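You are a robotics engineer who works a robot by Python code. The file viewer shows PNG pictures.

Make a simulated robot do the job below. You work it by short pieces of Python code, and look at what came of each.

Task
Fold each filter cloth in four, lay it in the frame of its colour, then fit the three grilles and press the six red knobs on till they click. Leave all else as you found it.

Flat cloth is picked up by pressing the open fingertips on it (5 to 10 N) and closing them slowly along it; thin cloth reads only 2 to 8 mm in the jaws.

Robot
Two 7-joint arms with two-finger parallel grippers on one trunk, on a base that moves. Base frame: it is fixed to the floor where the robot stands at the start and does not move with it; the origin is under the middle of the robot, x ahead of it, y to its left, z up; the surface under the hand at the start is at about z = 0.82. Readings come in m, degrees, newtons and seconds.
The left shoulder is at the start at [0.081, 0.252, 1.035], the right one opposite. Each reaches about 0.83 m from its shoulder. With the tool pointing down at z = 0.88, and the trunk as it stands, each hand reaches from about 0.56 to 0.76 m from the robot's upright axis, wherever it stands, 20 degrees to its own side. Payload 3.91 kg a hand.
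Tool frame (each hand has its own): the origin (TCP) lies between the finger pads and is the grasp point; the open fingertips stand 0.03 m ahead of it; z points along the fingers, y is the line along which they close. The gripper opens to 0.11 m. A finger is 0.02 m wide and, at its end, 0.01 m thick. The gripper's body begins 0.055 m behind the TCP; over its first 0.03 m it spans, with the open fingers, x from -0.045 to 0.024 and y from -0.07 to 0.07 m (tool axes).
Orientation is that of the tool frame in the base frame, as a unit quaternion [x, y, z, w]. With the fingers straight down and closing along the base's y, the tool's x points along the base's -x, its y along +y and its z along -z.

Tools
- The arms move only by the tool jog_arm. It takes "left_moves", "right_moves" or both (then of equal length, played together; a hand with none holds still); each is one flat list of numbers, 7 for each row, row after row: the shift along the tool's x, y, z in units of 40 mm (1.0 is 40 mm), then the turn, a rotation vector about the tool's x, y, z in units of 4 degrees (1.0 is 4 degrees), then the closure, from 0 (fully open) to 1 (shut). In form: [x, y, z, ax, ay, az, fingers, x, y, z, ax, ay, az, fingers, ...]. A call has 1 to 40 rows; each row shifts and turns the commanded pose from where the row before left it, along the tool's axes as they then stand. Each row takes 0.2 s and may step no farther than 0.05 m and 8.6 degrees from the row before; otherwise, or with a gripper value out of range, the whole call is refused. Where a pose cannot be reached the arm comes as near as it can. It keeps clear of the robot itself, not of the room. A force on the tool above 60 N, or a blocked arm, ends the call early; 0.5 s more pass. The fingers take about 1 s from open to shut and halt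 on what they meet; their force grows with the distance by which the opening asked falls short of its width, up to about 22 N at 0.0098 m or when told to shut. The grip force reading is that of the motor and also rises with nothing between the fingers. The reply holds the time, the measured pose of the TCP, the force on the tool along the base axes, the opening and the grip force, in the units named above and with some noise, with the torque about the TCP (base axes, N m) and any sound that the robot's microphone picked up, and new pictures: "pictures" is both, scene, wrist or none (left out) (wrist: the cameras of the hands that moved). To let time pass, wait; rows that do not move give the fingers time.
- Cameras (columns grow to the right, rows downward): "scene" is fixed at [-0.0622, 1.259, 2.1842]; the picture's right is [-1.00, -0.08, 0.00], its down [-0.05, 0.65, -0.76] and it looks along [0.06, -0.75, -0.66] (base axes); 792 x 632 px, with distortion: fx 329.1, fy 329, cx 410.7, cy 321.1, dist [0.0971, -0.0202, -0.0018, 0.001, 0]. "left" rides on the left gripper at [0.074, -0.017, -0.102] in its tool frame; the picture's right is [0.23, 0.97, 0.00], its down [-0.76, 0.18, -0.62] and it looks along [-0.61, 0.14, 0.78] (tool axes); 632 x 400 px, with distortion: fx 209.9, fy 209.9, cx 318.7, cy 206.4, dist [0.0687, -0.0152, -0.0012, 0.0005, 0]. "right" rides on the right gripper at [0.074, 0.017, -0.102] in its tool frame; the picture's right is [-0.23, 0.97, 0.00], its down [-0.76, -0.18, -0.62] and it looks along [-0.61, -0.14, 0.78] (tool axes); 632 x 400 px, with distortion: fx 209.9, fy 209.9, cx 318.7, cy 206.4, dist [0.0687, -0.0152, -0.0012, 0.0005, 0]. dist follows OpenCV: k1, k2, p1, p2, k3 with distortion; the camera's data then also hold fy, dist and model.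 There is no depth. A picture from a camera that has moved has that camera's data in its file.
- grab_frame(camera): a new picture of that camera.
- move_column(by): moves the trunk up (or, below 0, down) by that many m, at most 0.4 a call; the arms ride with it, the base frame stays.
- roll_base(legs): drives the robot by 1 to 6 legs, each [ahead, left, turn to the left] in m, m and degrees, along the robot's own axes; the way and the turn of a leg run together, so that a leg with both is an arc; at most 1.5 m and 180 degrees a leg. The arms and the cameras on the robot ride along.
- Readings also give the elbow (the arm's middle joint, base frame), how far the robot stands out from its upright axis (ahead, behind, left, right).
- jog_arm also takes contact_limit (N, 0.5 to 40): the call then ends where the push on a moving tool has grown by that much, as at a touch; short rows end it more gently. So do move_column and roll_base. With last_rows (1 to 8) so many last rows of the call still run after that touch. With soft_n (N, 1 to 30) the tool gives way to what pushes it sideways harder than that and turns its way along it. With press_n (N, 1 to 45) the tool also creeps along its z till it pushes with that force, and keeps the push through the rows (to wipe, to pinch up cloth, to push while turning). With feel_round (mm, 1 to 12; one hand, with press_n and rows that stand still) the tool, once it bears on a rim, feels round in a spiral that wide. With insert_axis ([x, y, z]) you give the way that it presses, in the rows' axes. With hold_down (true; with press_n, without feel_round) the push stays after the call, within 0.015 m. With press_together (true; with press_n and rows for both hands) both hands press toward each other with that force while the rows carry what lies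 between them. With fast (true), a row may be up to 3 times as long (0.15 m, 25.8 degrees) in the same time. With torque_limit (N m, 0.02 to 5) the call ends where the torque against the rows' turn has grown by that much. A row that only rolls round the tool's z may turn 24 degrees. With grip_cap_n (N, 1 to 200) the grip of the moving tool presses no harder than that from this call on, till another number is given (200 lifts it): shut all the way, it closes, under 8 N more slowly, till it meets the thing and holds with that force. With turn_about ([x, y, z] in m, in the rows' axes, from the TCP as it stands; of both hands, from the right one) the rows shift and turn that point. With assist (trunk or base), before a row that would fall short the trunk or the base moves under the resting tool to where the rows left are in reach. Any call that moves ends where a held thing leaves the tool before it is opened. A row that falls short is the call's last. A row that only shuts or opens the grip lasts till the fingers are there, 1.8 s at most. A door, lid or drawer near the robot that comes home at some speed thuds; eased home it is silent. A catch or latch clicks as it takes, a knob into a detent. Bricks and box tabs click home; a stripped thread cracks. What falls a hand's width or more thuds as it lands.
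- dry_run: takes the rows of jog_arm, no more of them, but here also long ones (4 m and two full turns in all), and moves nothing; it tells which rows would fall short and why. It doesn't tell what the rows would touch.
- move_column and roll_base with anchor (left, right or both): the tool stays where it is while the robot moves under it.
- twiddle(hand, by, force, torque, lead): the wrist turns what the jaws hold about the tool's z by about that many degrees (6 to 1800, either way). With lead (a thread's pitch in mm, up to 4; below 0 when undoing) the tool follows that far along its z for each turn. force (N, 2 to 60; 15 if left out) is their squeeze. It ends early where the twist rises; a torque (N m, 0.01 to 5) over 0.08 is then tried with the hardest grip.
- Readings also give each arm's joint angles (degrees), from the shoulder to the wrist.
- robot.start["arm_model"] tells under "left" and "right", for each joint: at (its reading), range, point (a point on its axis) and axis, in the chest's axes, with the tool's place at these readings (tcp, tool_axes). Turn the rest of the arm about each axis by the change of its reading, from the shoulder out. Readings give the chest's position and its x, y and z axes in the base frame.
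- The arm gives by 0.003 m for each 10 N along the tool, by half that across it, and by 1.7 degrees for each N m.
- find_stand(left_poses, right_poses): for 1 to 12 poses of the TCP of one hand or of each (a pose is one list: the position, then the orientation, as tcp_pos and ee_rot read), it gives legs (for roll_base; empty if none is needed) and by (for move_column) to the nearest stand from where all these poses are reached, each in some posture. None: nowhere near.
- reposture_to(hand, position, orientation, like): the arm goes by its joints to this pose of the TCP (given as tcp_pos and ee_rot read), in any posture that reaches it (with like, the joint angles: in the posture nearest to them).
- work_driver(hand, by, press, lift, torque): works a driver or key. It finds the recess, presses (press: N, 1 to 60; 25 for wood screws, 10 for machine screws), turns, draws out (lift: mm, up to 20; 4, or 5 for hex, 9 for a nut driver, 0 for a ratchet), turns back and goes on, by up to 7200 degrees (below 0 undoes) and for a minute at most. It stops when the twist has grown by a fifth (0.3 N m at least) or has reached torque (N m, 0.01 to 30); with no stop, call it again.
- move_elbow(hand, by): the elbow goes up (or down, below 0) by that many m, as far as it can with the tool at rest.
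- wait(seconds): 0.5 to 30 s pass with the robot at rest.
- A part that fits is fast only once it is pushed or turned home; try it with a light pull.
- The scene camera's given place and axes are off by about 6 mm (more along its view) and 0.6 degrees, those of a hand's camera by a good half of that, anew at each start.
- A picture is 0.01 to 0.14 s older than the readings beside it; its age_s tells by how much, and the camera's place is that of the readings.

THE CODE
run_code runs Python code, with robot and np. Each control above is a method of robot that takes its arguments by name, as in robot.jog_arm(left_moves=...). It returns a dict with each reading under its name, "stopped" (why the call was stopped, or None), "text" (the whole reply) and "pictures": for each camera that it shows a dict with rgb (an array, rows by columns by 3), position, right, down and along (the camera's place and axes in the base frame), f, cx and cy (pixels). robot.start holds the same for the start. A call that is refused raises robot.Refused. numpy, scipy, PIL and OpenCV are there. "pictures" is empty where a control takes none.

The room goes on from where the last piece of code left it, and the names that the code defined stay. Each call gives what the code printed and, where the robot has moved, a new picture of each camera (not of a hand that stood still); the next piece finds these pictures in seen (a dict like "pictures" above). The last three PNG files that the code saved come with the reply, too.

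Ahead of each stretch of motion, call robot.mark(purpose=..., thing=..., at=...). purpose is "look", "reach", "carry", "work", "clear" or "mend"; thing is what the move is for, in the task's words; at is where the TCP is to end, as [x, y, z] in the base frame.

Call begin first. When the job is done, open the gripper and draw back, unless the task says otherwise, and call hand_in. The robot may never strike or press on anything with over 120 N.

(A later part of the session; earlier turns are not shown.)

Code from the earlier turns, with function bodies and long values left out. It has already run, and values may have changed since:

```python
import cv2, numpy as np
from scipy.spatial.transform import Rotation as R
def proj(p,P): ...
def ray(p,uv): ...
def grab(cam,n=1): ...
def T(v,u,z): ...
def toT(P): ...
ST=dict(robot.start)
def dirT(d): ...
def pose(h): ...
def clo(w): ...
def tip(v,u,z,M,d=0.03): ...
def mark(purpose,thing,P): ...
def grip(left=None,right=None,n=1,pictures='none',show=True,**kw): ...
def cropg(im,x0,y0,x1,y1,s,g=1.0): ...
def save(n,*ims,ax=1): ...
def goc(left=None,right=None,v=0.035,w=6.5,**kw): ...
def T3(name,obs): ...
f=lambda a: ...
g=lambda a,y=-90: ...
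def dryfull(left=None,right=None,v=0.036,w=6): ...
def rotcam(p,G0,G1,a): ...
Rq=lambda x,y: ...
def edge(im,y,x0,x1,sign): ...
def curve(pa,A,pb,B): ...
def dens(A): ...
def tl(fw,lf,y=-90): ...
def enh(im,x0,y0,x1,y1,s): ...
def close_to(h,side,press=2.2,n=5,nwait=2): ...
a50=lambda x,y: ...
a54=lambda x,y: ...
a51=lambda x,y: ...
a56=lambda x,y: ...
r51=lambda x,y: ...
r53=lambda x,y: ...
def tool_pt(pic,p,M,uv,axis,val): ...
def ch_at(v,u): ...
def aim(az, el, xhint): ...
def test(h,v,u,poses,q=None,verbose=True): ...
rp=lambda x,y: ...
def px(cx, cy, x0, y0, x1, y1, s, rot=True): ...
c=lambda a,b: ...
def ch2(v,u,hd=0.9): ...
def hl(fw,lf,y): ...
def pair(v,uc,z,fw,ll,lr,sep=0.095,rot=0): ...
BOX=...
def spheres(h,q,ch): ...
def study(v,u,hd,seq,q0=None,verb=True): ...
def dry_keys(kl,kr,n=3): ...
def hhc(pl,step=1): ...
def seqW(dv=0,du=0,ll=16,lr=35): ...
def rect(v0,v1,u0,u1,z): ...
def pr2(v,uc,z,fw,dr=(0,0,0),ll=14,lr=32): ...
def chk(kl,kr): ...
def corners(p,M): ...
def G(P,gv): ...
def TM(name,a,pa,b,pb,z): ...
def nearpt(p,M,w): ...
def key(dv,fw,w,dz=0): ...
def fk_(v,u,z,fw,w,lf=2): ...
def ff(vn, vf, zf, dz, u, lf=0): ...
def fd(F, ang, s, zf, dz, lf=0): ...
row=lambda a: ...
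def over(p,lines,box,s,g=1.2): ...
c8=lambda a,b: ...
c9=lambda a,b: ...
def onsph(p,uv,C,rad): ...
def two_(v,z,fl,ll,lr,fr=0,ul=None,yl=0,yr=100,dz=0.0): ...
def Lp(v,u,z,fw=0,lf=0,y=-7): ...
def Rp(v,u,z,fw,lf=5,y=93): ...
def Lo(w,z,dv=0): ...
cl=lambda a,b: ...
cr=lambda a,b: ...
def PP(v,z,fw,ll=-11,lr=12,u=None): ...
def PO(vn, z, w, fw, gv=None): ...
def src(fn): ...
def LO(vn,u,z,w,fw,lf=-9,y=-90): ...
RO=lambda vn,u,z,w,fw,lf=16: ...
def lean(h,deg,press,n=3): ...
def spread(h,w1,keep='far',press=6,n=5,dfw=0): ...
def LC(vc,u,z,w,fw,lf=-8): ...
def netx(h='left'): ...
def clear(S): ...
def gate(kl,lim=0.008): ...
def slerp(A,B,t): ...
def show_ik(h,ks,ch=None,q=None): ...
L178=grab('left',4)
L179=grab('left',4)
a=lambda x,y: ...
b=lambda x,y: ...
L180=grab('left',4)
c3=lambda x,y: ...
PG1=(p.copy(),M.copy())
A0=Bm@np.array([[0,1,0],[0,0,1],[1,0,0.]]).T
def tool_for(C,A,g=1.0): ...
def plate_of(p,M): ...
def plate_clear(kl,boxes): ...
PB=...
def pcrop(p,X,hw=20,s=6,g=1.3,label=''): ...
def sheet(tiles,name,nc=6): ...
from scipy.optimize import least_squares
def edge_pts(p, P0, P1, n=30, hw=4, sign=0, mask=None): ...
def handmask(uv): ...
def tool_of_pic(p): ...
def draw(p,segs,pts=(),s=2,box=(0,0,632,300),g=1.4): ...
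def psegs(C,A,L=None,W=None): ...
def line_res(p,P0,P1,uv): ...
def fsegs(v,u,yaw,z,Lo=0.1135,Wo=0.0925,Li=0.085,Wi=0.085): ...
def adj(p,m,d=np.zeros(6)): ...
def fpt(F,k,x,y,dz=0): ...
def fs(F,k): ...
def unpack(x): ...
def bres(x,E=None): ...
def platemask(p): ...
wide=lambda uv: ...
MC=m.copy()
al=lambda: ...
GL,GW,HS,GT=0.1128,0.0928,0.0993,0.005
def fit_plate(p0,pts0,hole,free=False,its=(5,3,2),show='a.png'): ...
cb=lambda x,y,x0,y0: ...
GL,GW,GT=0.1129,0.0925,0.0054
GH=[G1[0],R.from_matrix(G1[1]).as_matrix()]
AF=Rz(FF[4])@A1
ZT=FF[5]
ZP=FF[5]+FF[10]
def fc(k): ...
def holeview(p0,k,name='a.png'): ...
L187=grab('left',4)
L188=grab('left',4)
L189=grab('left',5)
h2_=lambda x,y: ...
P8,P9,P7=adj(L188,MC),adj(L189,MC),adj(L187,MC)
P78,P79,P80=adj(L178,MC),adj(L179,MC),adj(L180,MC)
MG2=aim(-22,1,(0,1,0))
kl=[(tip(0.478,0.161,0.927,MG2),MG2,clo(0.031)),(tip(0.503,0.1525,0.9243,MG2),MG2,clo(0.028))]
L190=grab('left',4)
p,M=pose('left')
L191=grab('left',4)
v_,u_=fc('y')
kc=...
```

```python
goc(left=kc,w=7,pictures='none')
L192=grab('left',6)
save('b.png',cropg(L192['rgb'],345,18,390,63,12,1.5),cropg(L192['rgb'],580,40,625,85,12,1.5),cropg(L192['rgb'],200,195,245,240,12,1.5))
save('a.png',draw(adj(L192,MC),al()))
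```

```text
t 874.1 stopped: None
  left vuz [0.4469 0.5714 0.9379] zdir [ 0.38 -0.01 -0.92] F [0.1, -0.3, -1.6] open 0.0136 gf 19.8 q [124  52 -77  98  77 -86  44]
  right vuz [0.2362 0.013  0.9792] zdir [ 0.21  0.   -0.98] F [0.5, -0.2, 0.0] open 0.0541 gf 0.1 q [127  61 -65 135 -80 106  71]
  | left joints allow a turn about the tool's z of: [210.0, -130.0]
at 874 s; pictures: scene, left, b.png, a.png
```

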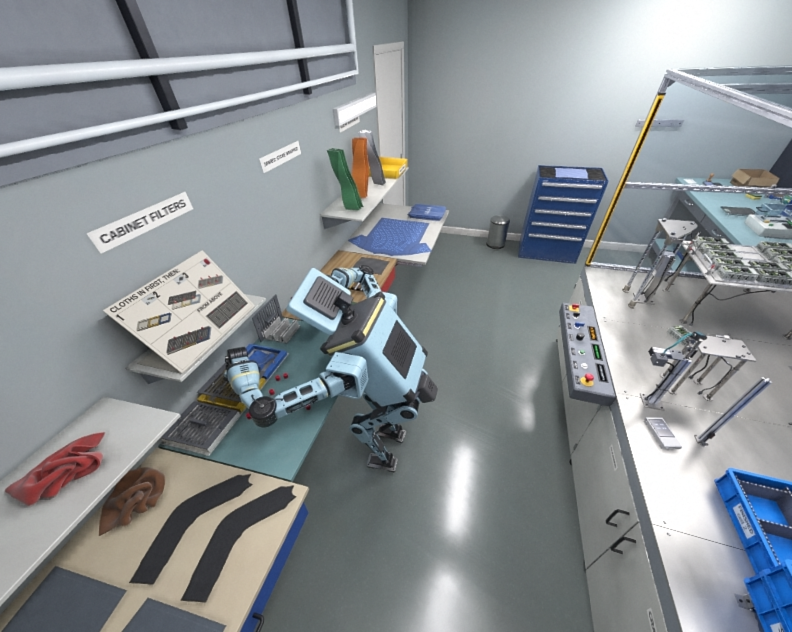

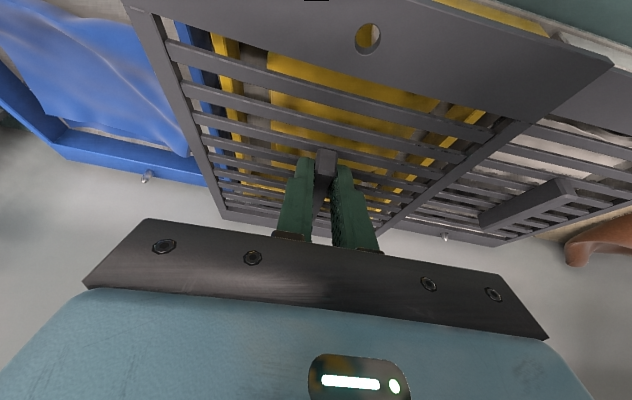

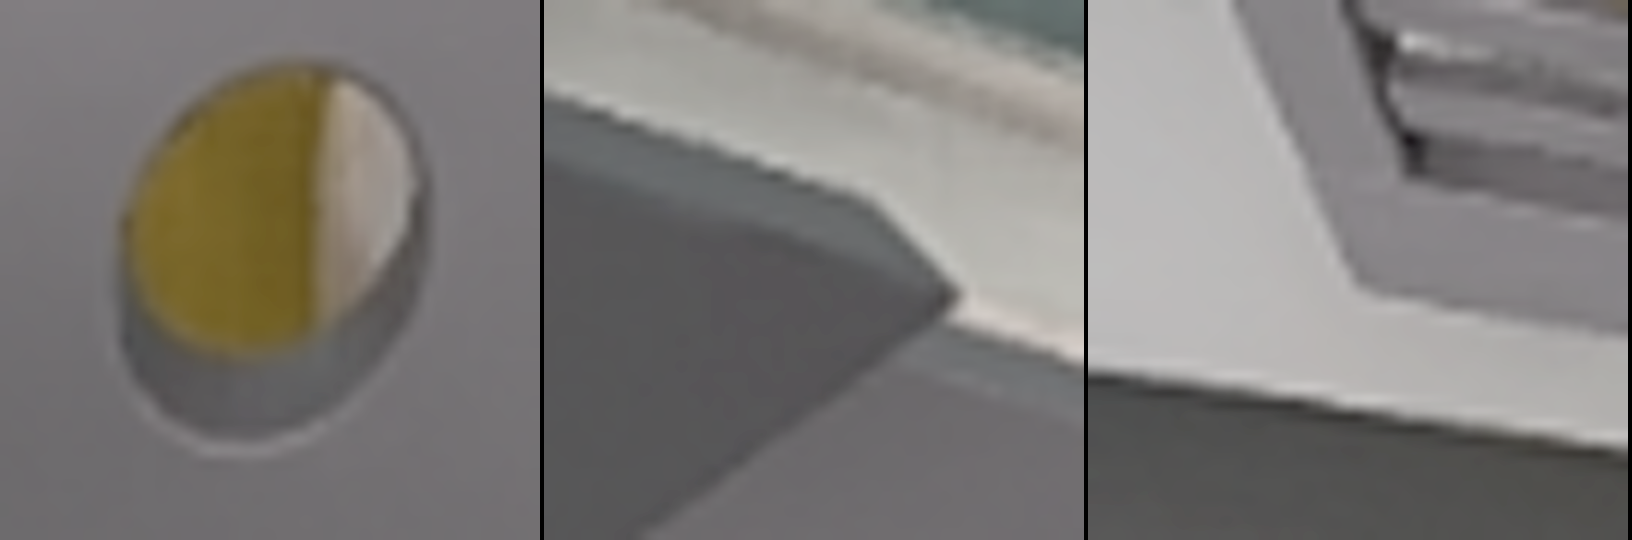

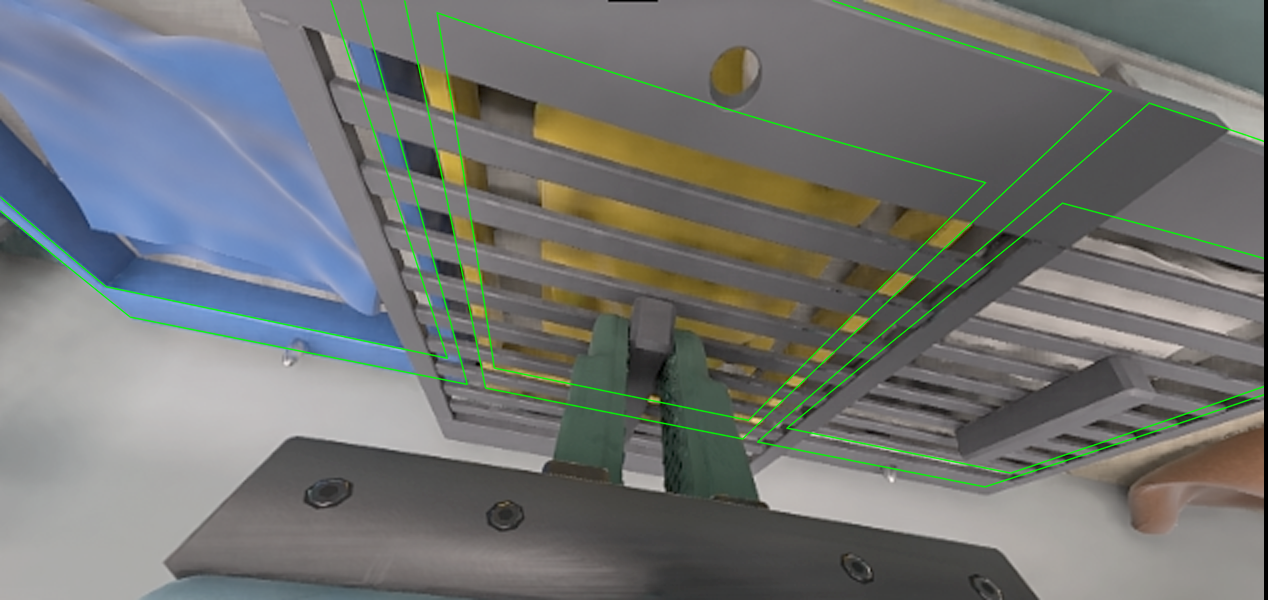

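```python
pts0=[((1,1,0),cb(962-544,292,580,40)),((1,1,1),cb(870-544,200,580,40)),((-1,-1,0),cb(1362-1088,290,200,195))]
G2,dm=fit_plate(L192,pts0,cb(272,257,345,18),its=(2,2),show=None); print(G2[0])
GH=[G2[0],R.from_matrix(G2[1]).as_matrix()]
kc=[tool_for((v_+0.0003,u_,ZP+GT+0.005),AF)]
goc(left=kc,v=0.012,pictures='none')
L193=grab('left',6); pa,o_=holeview(L193,'y'); save('b.png',draw(pa,al()))
```

```text
med [0.14, 0.09, 0.06, 0.14] L,W,t [0.1129 0.0925 0.0054] rot [-0.01  0.22  0.08] shift [-0.0005  0.     -0.0003] hole res [-0. -0.]
[-0.0182 -0.0003  0.0456]
t 875.2 stopped: None
  left vuz [0.4583 0.5819 0.9203] zdir [ 0.38 -0.02 -0.92] F [0.2, -0.2, -1.3] open 0.0136 gf 19.9 q [122  52 -77  95  76 -84  41]
  right vuz [0.2362 0.013  0.9792] zdir [ 0.21  0.   -0.98] F [0.7, -0.2, 0.1] open 0.0541 gf 0.1 q [127  61 -65 135 -80 106  71]
  | left joints allow a turn about the tool's z of: [210.0, -130.0]
near hole [0.3935 0.5816 0.8857] far hole [0.5921 0.5802 0.8852] pin [0.3936 0.5817 0.8747]
at 875 s; pictures: scene, left, a.png, b.png
```

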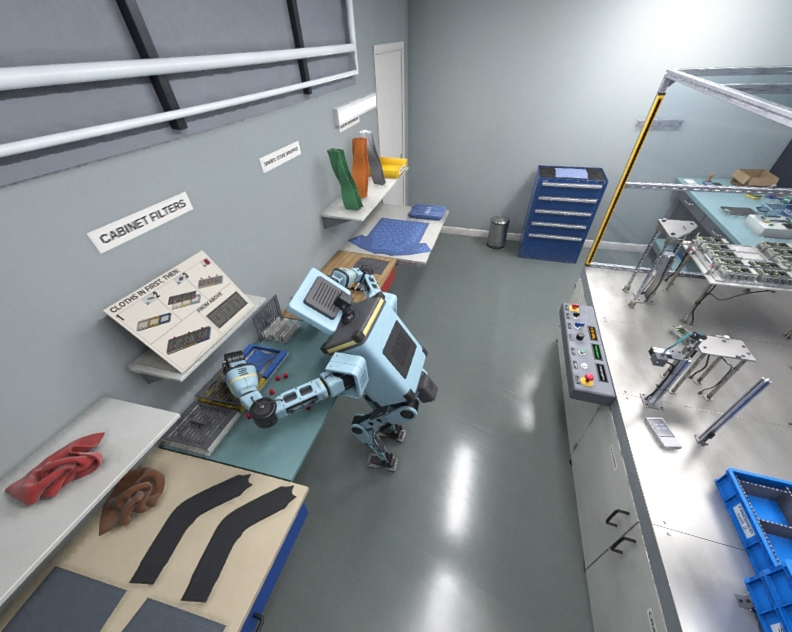

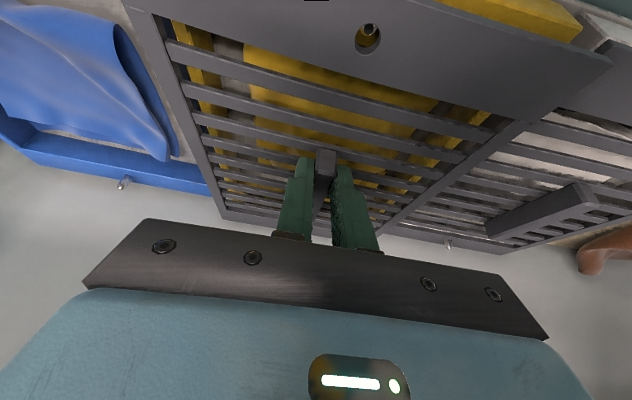

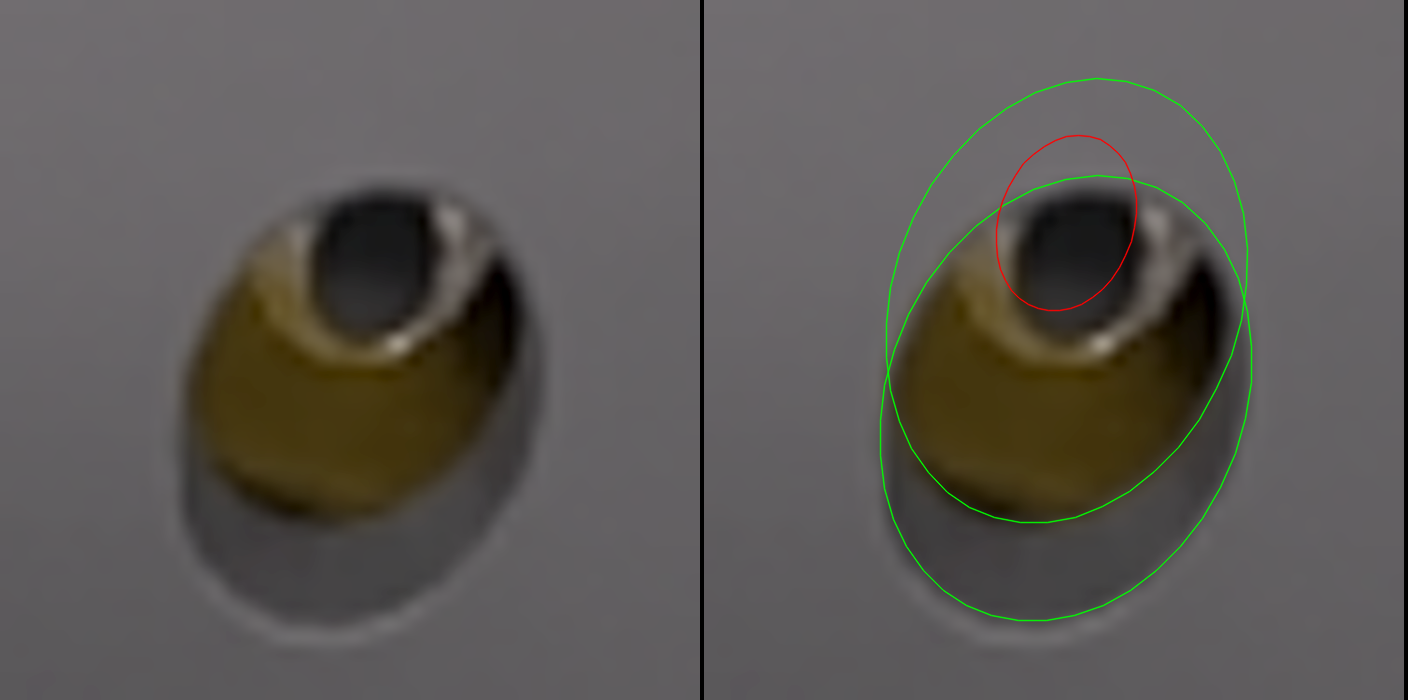

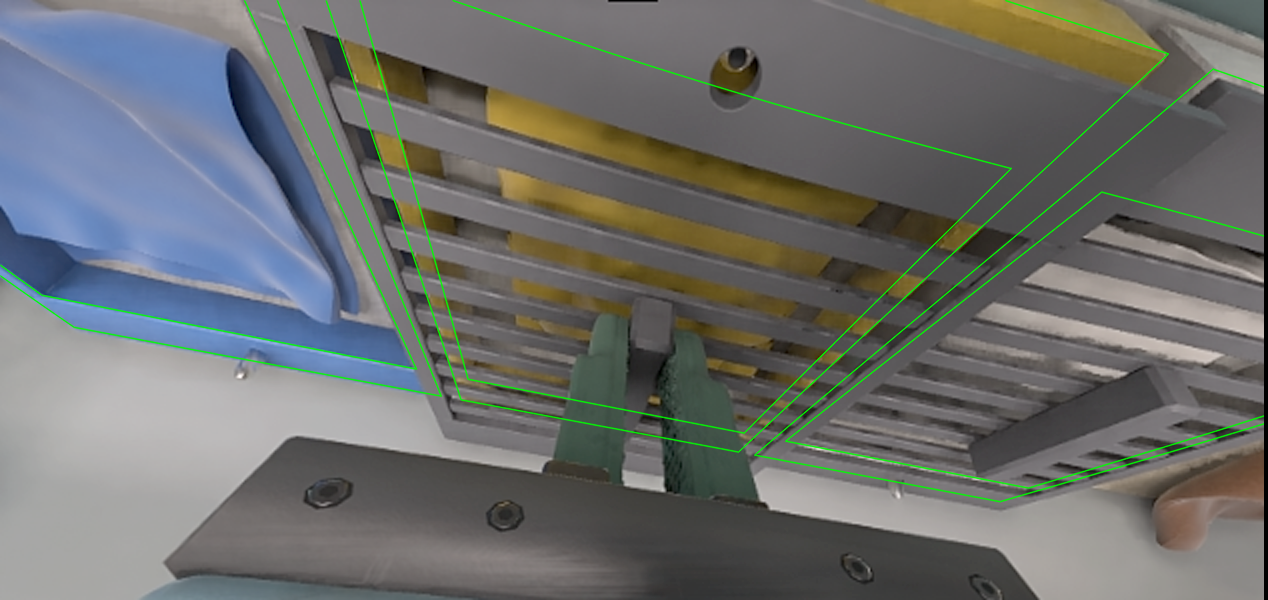

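```python
kc=[tool_for((v_+0.0008,u_+0.0002,ZP+GT),AF),tool_for((v_+0.0008,u_+0.0002,ZT+GT-0.002),AF)]
mark('carry','grille',kc[-1][0])
goc(left=kc,v=0.004,contact_limit=4,pictures='none')
L194=grab('left',6); pa,o_=holeview(L194,'y','c.png'); save('b.png',draw(pa,al())); print(dirT(np.array(ST['left_ft_torque'])))
```

```text
t 876.5 stopped: stopped in row 4 (left hand): the force on the tool changed by as much as was asked; the commanded pose now lies on the row's line, as far along as the tool got
  left vuz [0.4597 0.5827 0.9146] zdir [ 0.38 -0.01 -0.92] F [-0.2, -0.3, -2.0] open 0.0136 gf 19.3 q [121  52 -77  95  75 -84  41]
  right vuz [0.2362 0.013  0.9792] zdir [ 0.21  0.   -0.98] F [0.7, 0.0, 0.1] open 0.0541 gf 0.1 q [127  61 -65 135 -80 106  71]
  | left joints allow a turn about the tool's z of: [210.0, -130.0]
  | stopped in row 4 (left hand): the force on the tool changed by as much as was asked; the commanded pose now lies on the row's line, as far along as the tool got
near hole [0.3946 0.5821 0.8798] far hole [0.5932 0.5826 0.879 ] pin [0.3936 0.5817 0.8747]
[0.0491 0.0095 0.03  ]
at 877 s; pictures: scene, left, c.png, b.png
```

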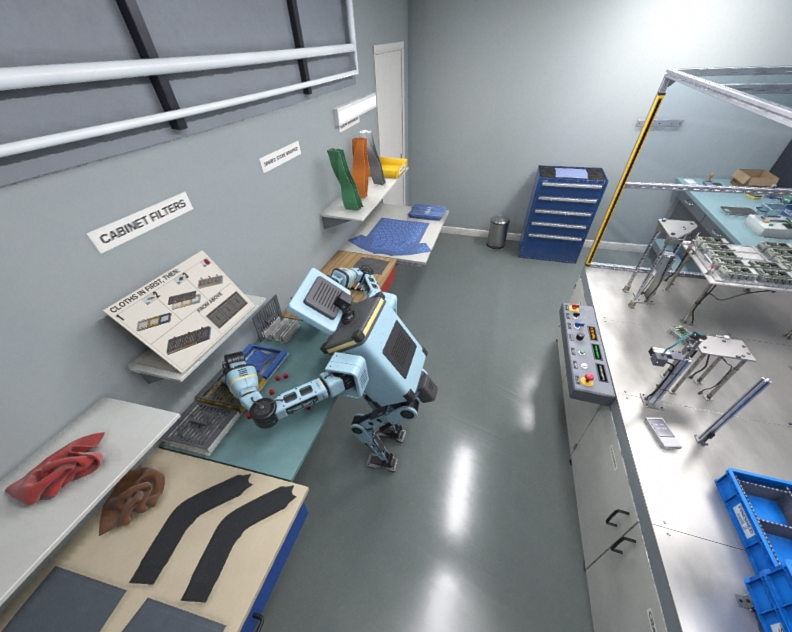

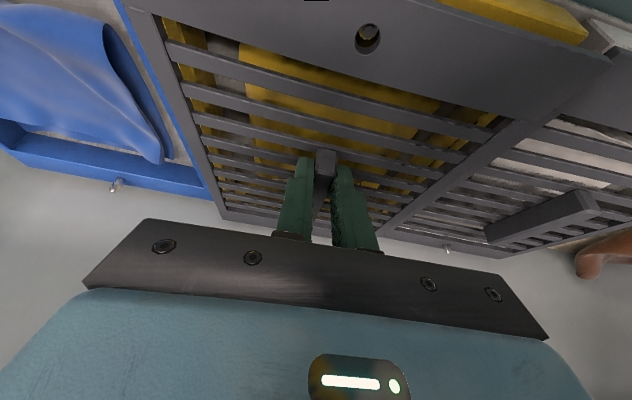

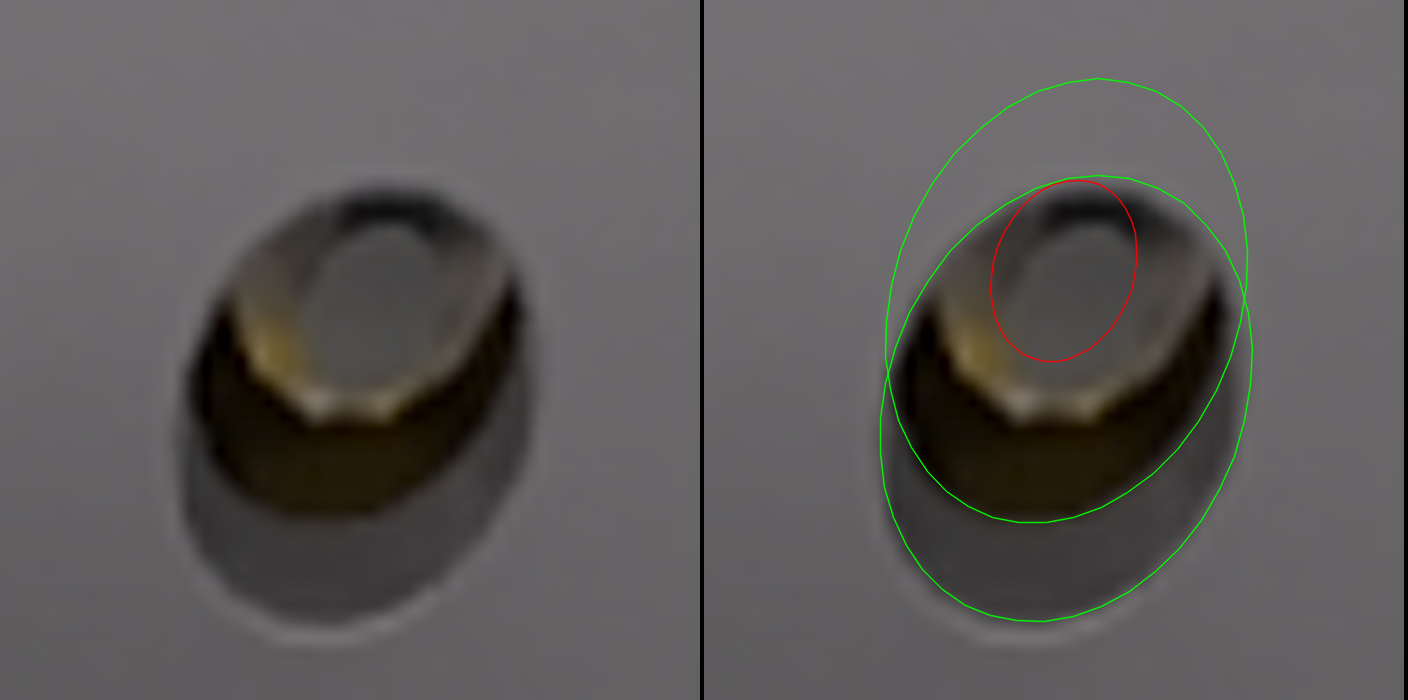

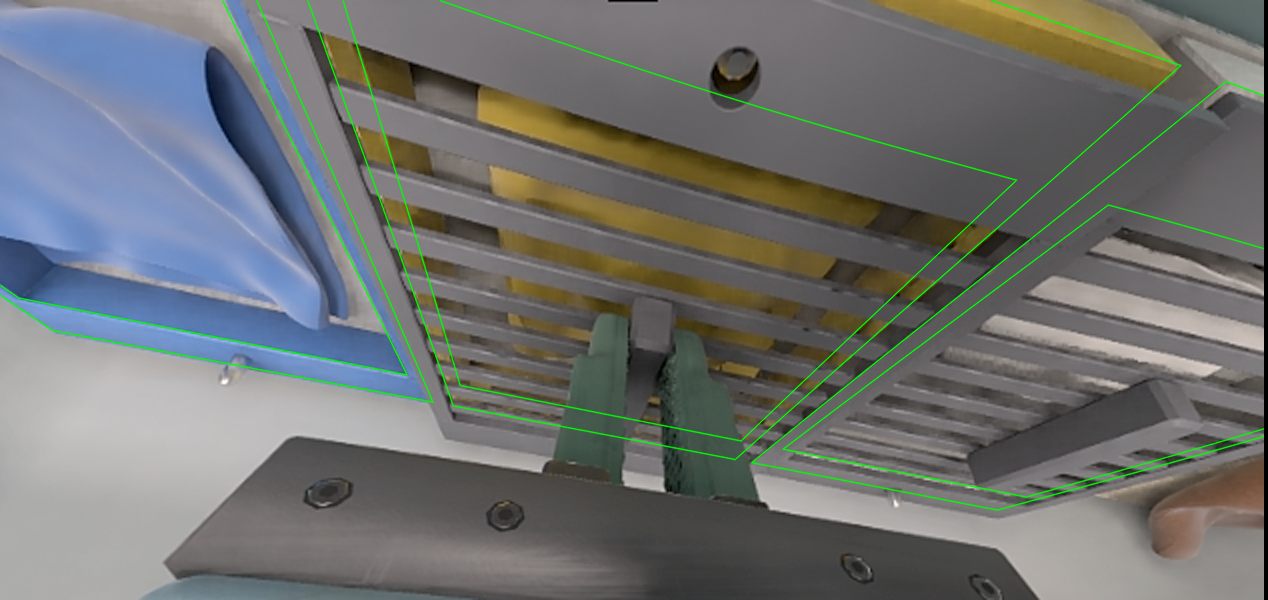

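```python
kc=[tool_for((v_+0.0006,u_+0.0002,ZT+GT-0.0015),AF)]
mark('carry','grille',kc[-1][0])
goc(left=kc,v=0.003,contact_limit=5,pictures='none')
L195=grab('left',6); pa,o_=holeview(L195,'y','c.png'); save('b.png',draw(pa,al())); print(dirT(np.array(ST['left_ft_torque'])))
```

```text
t 878.9 stopped: stopped in row 8 (left hand): the force on the tool changed by as much as was asked; the commanded pose now lies on the row's line, as far along as the tool got
  left vuz [0.4588 0.5826 0.8994] zdir [ 0.39 -0.01 -0.92] F [0.1, -0.3, 0.3] open 0.0136 gf 19.9 q [119  53 -77  96  74 -82  42]
  right vuz [0.236  0.0129 0.9792] zdir [ 0.21  0.   -0.98] F [0.5, 0.1, 0.2] open 0.0541 gf 0.1 q [127  61 -65 135 -80 106  71]
  | left joints allow a turn about the tool's z of: [210.0, -130.0]
  | stopped in row 8 (left hand): the force on the tool changed by as much as was asked; the commanded pose now lies on the row's line, as far along as the tool got
near hole [0.3939 0.5818 0.8642] far hole [0.5926 0.5825 0.8648] pin [0.3936 0.5817 0.8747]
[ 0.0414  0.0488 -0.01  ]
at 879 s; pictures: scene, left, c.png, b.png
```

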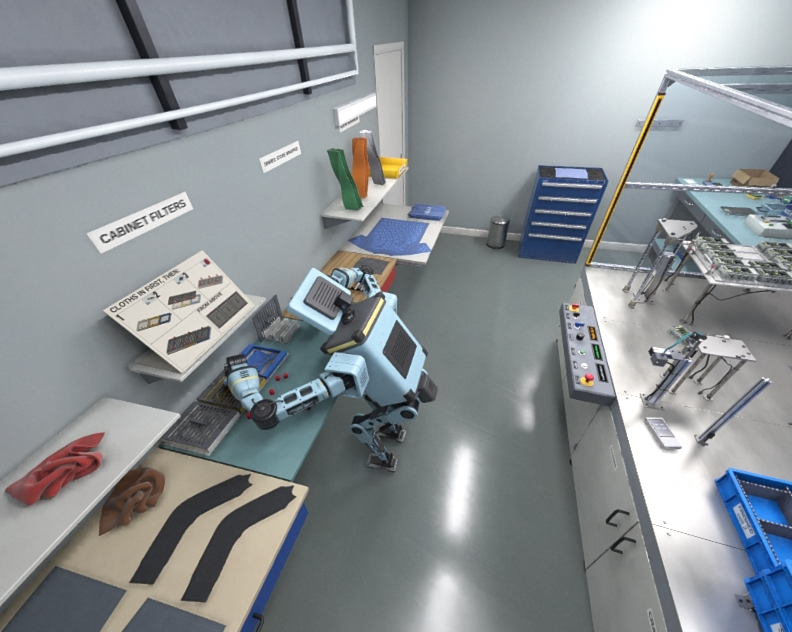

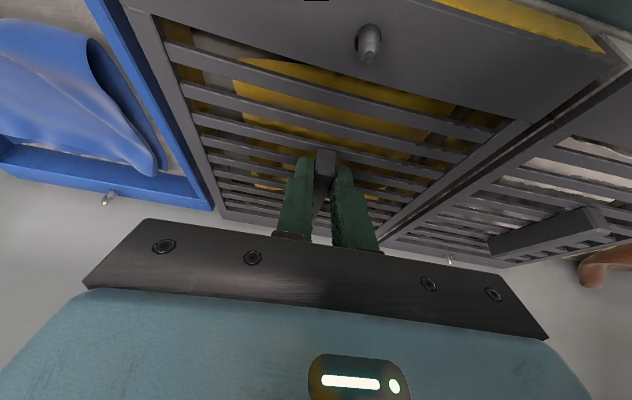

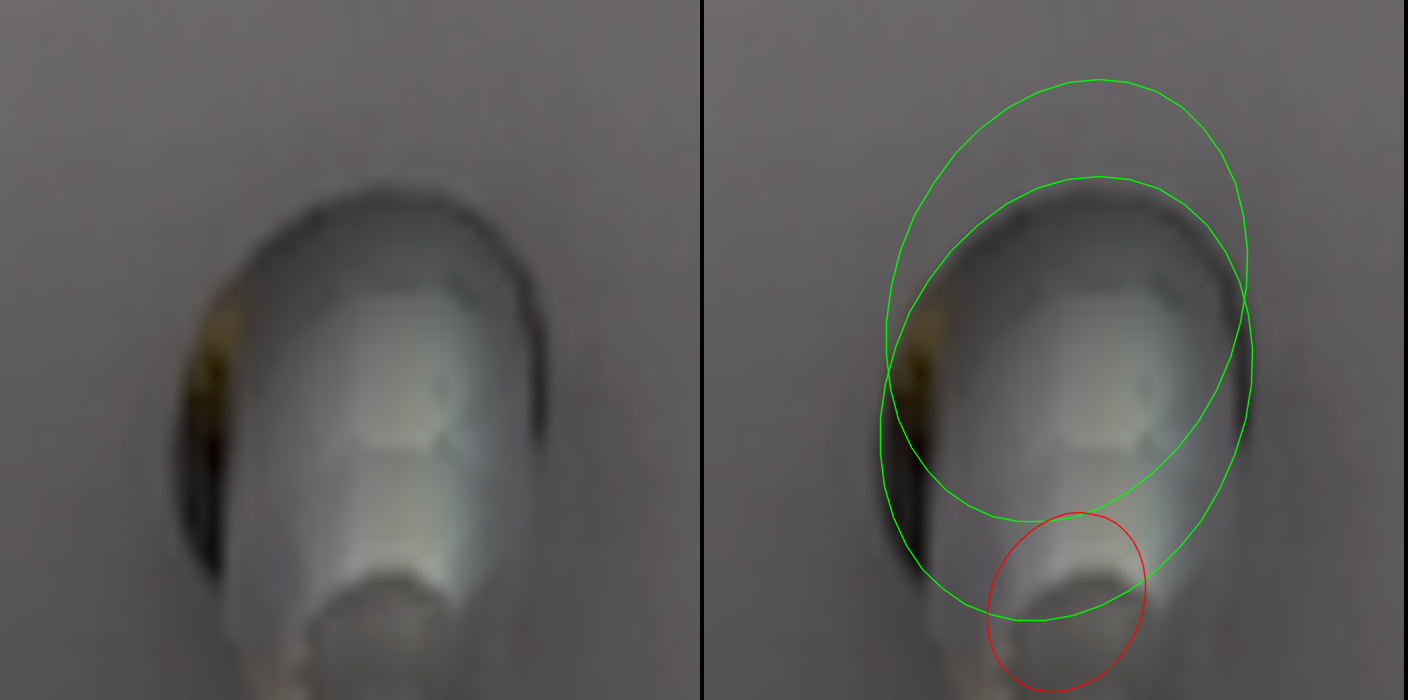

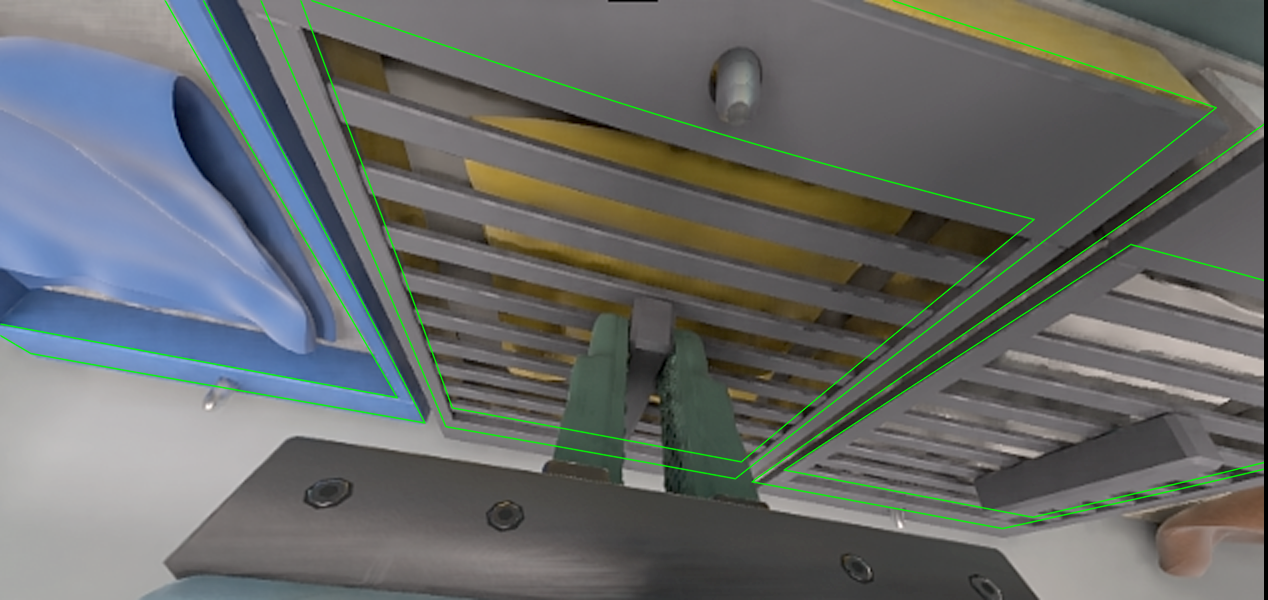

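```python
p,M=pose('left')
mark('clear','grille',p-0.025*M[:,2])
grip(left=clo(0.03),n=1,show=False)
MG3=aim(-22,6.5,(0,1,0)); Mc=slerp(M,MG3,0.25); Md=slerp(M,MG3,0.75)
kl=[(p-0.025*M[:,2]+[0,0,0.004],M,clo(0.036)),(tip(0.42,0.47,0.94,Mc),Mc,clo(0.036)),(tip(0.41,0.27,0.955,Md),Md,clo(0.036)),(tip(0.475,0.188,0.944,MG3),MG3,clo(0.034))]
BOX['rack']=([0.435,0.05,0.82],[0.6,0.22,0.875]); BOX['g3']=([0.545,0.02,0.82],[0.6,0.25,1.02])
gate(kl)
mark('reach','grille',kl[-1][0])
goc(left=kl[:2],v=[0.018,0.04],w=7.5,pictures='none',show=False); L196=grab('left',4)
goc(left=kl[2:],v=0.04,w=7.5,pictures='none'); L197=grab('left',5)
save('c.png',cropg(L196['rgb'],0,0,632,300,2,1.4)); save('b.png',cropg(L197['rgb'],0,0,632,300,2,1.5))
```

```text
clear (0.044, 'rack:10') 0.155
t 884.8 stopped: None
  left vuz [0.4469 0.1993 0.9473] zdir [ 0.92 -0.37 -0.11] F [0.2, -0.3, -0.6] open 0.0357 gf 0.0 q [ 133   12 -111  106    2  -68   23]
  right vuz [0.2361 0.013  0.9793] zdir [ 0.21  0.   -0.98] F [0.5, -0.1, 0.4] open 0.0541 gf 0.1 q [127  61 -65 135 -81 105  71]
  | left joints allow a turn about the tool's z of: [100.0, -240.0]
at 885 s; pictures: scene, left, c.png, b.png
```

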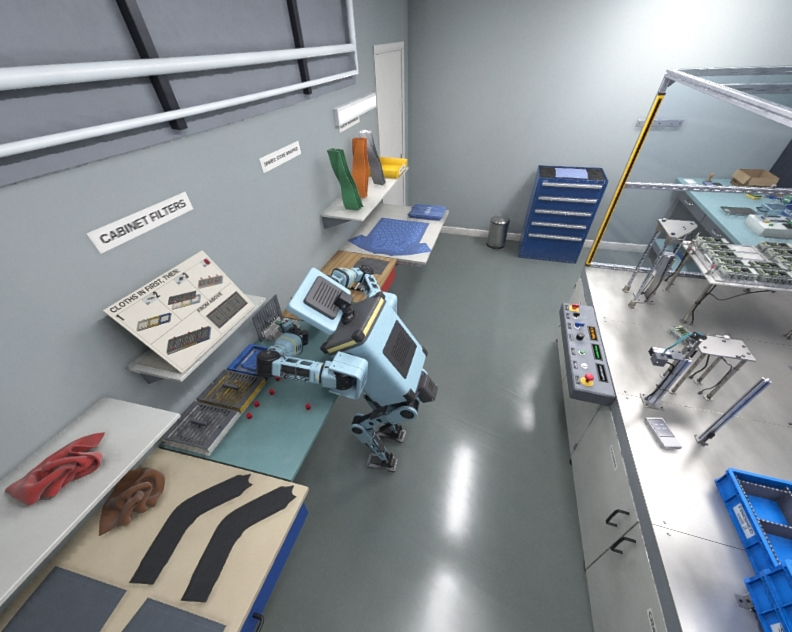

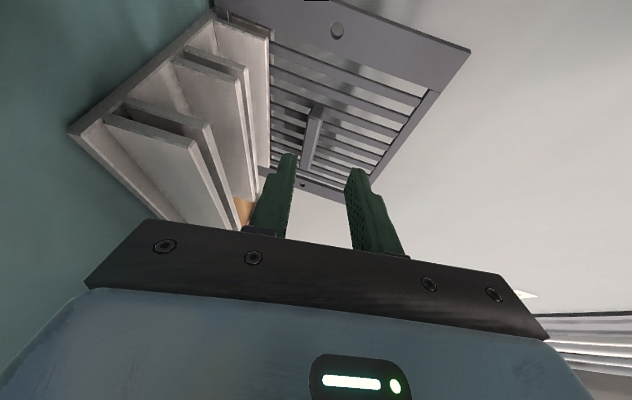

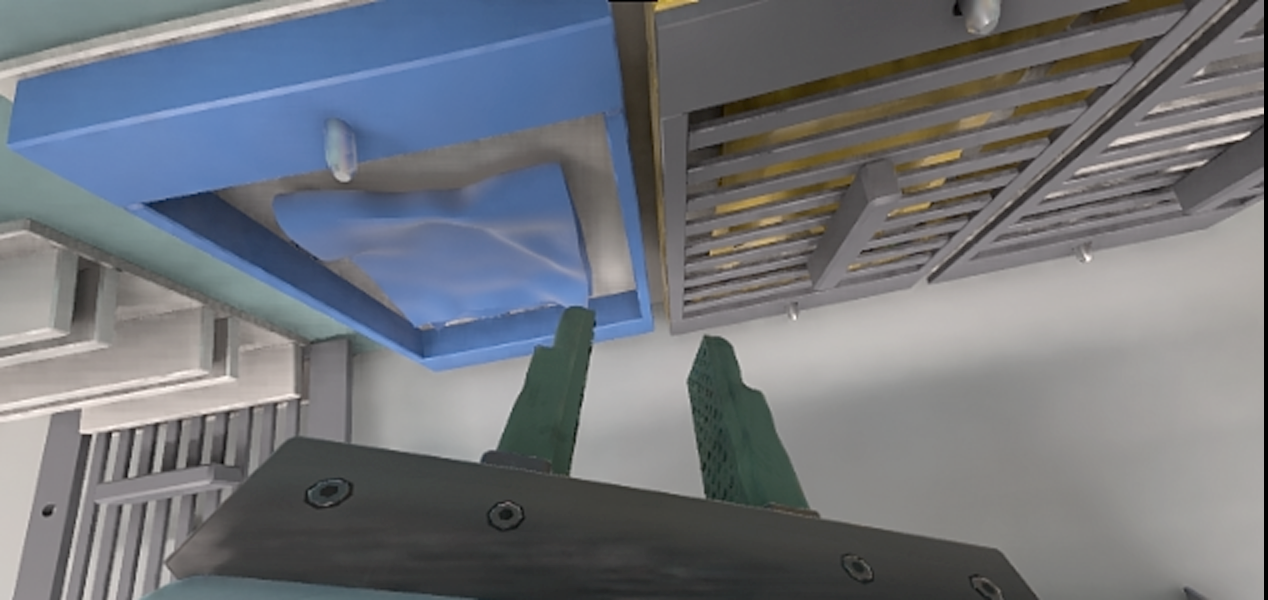

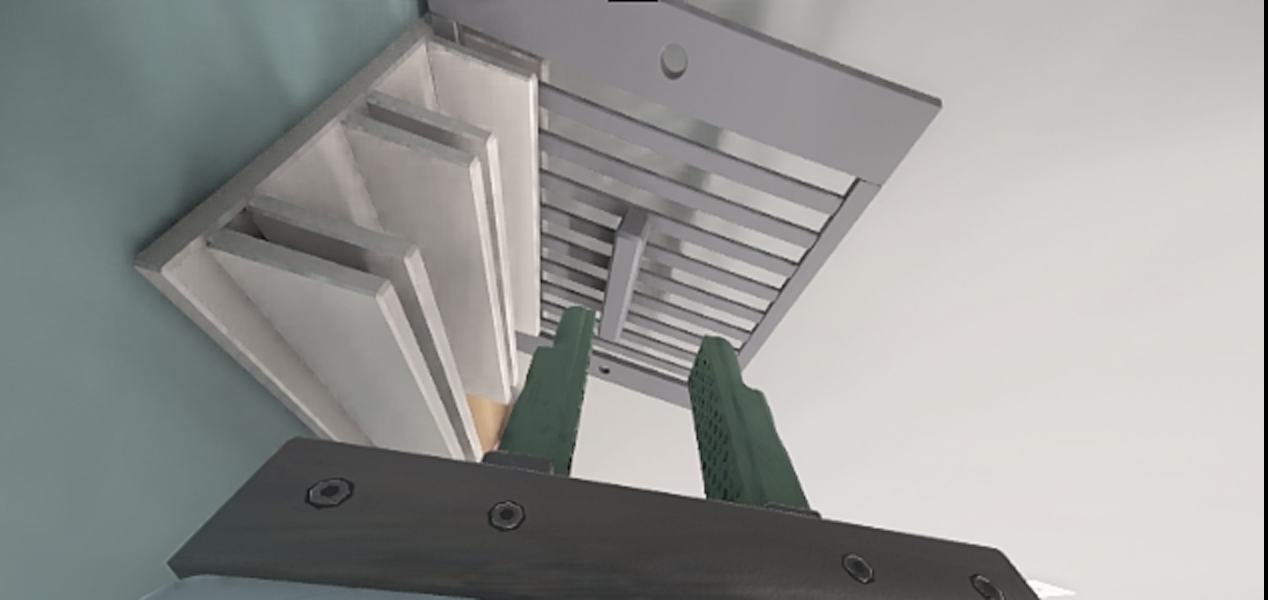

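```python
P97=adj(L197,MC)
T3('g3 hole',[(P8,h2_(671,269)),(P78,a(796,401)),(P97,h2_(673,61))]); T3('g3 far',[(adj(L196,MC),h2_(48,511)),(P97,h2_(604,370))])
T3('wall1',[(P97,h2_(382,296)),(P9,h2_(486,164)),(P8,h2_(513,291))])
pt,Mt=tool_of_pic(L197)
for uv,nm in(((146.,218.),'front corner -y'),((500.,275.),'front corner +y')):
    d=Mt.T@ray(P97,np.array(uv))[0]; o=Mt.T@(P97['position']-pt); print(nm,o+d*(-0.055-o[2])/d[2])
kl=[(tip(0.535,0.163,0.931,MG3),MG3,clo(0.031)),(tip(0.5615,0.1535,0.9255,MG3),MG3,clo(0.028))]
print(np.array([toT(kl[-1][0]+MG3@[x,-0.057,z]) for x in(-0.045,0.024) for z in(-0.055,-0.085,-0.11)]).round(3))
```

```text
g3 hole [0.5741 0.2292 0.9245] [[np.float64(-0.2), np.float64(-0.1)], [np.float64(0.1), np.float64(0.3)], [np.float64(0.2), np.float64(-0.4)]]
g3 far [0.5593 0.0469 0.9269] [[np.float64(0.4), np.float64(-0.1)], [np.float64(0.0), np.float64(0.3)]]
wall1 [0.4467 0.2108 0.8724] [[np.float64(-2.2), np.float64(-2.5)], [np.float64(0.2), np.float64(-1.3)], [np.float64(-0.2), np.float64(1.7)]]
front corner -y [ 0.0222 -0.0557 -0.055 ]
front corner +y [ 0.0212  0.0572 -0.055 ]
[[0.46  0.143 0.881]
 [0.432 0.155 0.884]
 [0.409 0.164 0.887]
 [0.485 0.207 0.877]
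 [0.457 0.219 0.881]
 [0.434 0.228 0.884]]
at 885 s; pictures: none, as the robot has not moved
```

```python
def rackfit(obs,C0):
    def mk(x): return T(*(np.array(C0)+x[:3])),A0@R.from_rotvec([x[3],x[4],0]).as_matrix()
    def res(x):
        C,A=mk(x); return np.concatenate([proj(p_,C+A@np.array(X))-uv for p_,X,uv in obs])
    r=least_squares(res,np.zeros(5),x_scale=0.002); C,A=mk(r.x); print(toT(C).round(4),'lean,az',np.degrees(r.x[3:]).round(1),r.fun.round(1))
Hn,Hf,Ct=(HS,0,0),(-HS,0,0),(GL,GW,0)
rackfit([(P97,Hn,h2_(673,61)),(P97,Hf,h2_(604,370)),(P97,Ct,h2_(941,105)),(adj(L196,MC),Hf,h2_(48,511)),(P8,Hn,h2_(671,269)),(P8,Ct,h2_(770,338)),(P9,Ct,h2_(961,38))],(0.57,0.13,0.925))
rackfit([(P9,Hn,h2_(698,60)),(P9,Hf,h2_(615,374)),(P9,Ct,h2_(980,112)),(P7,Hf,h2_(67,544)),(P8,Hn,h2_(641,293)),(P8,Ct,h2_(754,374))],(0.51,0.13,0.925))
```

```text
[0.5676 0.1324 0.9251] lean,az [-2.   0.4] [ 0.4 -0.1 -0.9  0.4  0.3  0.2  0.4  0.2 -0.6  0.1  0.6 -0.8 -0.4  0.3]
[0.5088 0.1323 0.9246] lean,az [-3.5 -0. ] [ 0.3 -0.2 -0.8  1.1  0.   0.4  0.8 -0.1 -0.5  0.1  0.7 -0.6]
at 885 s; pictures: none, as the robot has not moved
```

```python
mark('reach','grille',kl[-1][0])
goc(left=kl,v=[0.022,0.008],pictures='none')
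L198=grab('left',4); save('b.png',cropg(L198['rgb'],0,0,632,300,2,1.7))
```

```text
t 886.8 stopped: None
  left vuz [0.5335 0.1647 0.9289] zdir [ 0.92 -0.37 -0.11] F [-0.1, -0.2, -0.2] open 0.0296 gf 0.1 q [ 129    3 -112   80    1  -52   24]
  right vuz [0.2361 0.013  0.9792] zdir [ 0.21  0.   -0.98] F [0.6, 0.0, 0.4] open 0.0541 gf 0.1 q [127  61 -65 135 -80 106  71]
  | left joints allow a turn about the tool's z of: [70.0, -210.0]
at 887 s; pictures: scene, left, b.png
```

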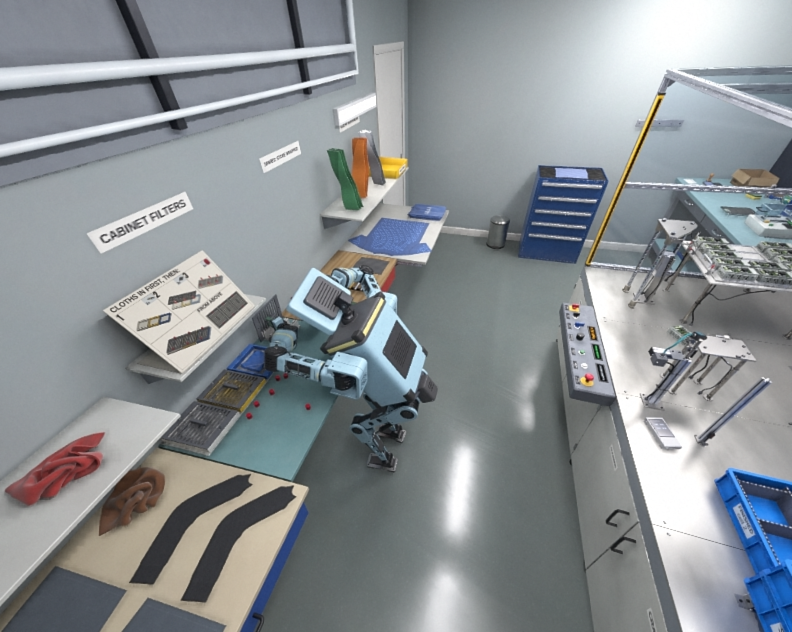

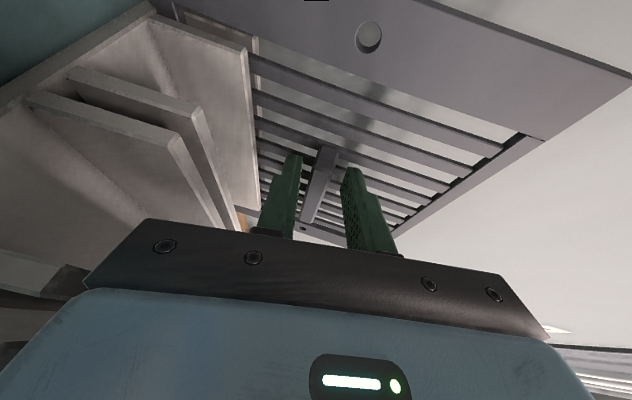

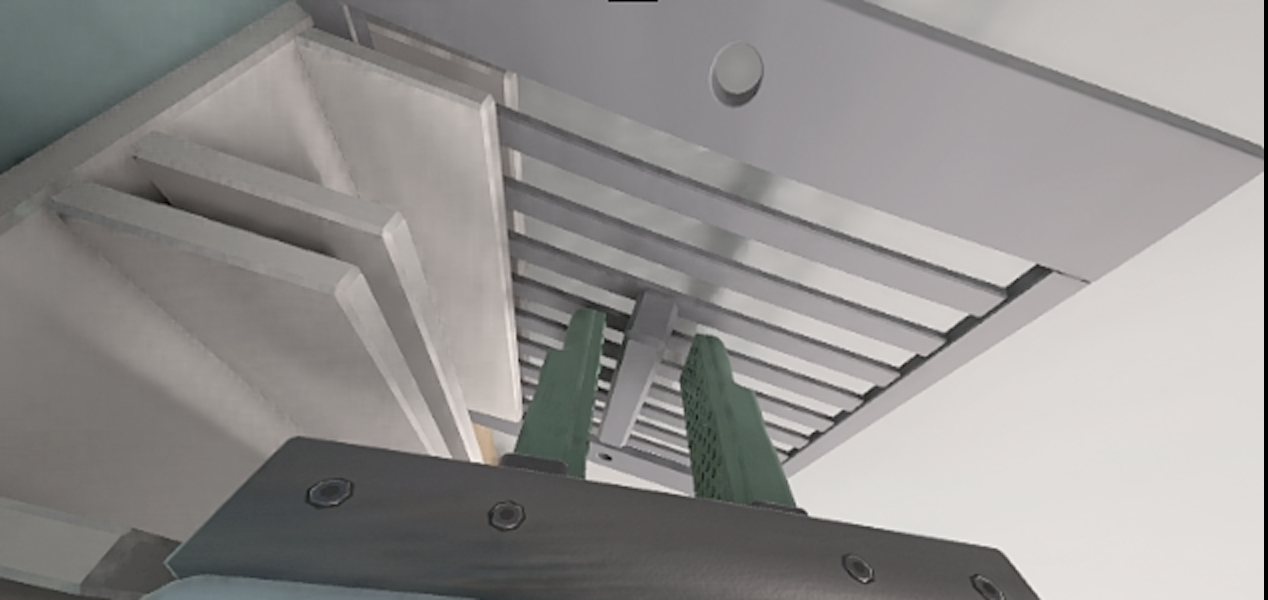

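```python
grip(left=clo(0.0105),n=2)
p,M=pose('left'); tp=toT(p+0.03*M[:,2])
mark('carry','grille',T(0.458,0.382,0.90))
goc(left=[(tip(tp[0]+0.001,tp[1],tp[2]+0.012,MG2),MG2,clo(0.0105)),(tip(tp[0]+0.001,tp[1],tp[2]+0.024,MG2),MG2,1.0),(tip(tp[0]+0.001,tp[1],tp[2]+0.06,MG2),MG2,1.0)],v=[0.006,0.008,0.02],w=3,pictures='none')
L199=grab('left',4); save('b.png',cropg(L199['rgb'],0,0,632,280,2,1.7))
PB.pop('g23'); BOX.pop('g3'); PB['ygr']=([0.378,0.488,0.8],[0.607,0.88,0.89])
v_,u_=fc('b')
kc=[tool_for((0.48,0.15,1.0),slerp(A0,AF,0.1)),tool_for((0.43,0.25,1.0),slerp(A0,AF,0.55)),tool_for((0.45,0.34,0.945),slerp(A0,AF,0.93)),tool_for((v_-0.012,u_-0.008,0.905),AF)]
print(plate_clear(kc,PB),dryfull(left=kc))
```

```text
t 887.8 stopped: None
  left vuz [0.5339 0.1646 0.9289] zdir [ 0.92 -0.37 -0.11] F [1.4, -0.2, -0.3] open 0.0156 gf 10.8 q [ 129    3 -112   80    1  -52   24]
  right vuz [0.2363 0.0129 0.9792] zdir [ 0.21  0.   -0.98] F [0.5, 0.1, 0.2] open 0.0541 gf 0.1 q [127  61 -65 135 -80 106  71]
  | left joints allow a turn about the tool's z of: [70.0, -210.0]
t 889.7 stopped: None
  left vuz [0.5348 0.1642 0.9865] zdir [ 0.92 -0.38 -0.02] F [-0.2, 0.0, -1.9] open 0.0136 gf 21.9 q [ 133    4 -111   82    0  -53   22]
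  right vuz [0.2362 0.0129 0.9792] zdir [ 0.21  0.   -0.98] F [0.4, 0.1, 0.2] open 0.0541 gf 0.1 q [127  61 -65 135 -80 106  71]
  | left joints allow a turn about the tool's z of: [80.0, -210.0]
(22, {'frames': (0.023, 21), 'rackw': (0.02, 0), 'shelf': (0.119, 11), 'wall': (0.024, 21), 'bench': (0.043, 6), 'ygr': (0.023, 21), 'right': (0.195, 3), 'arm': (0.09, 16), 'links': (0.032, 19), 'q4': (87.357, 0), '-e': (-0.0, 21)}) (23, 'every row is in reach')
at 890 s; pictures: scene, left, b.png
```

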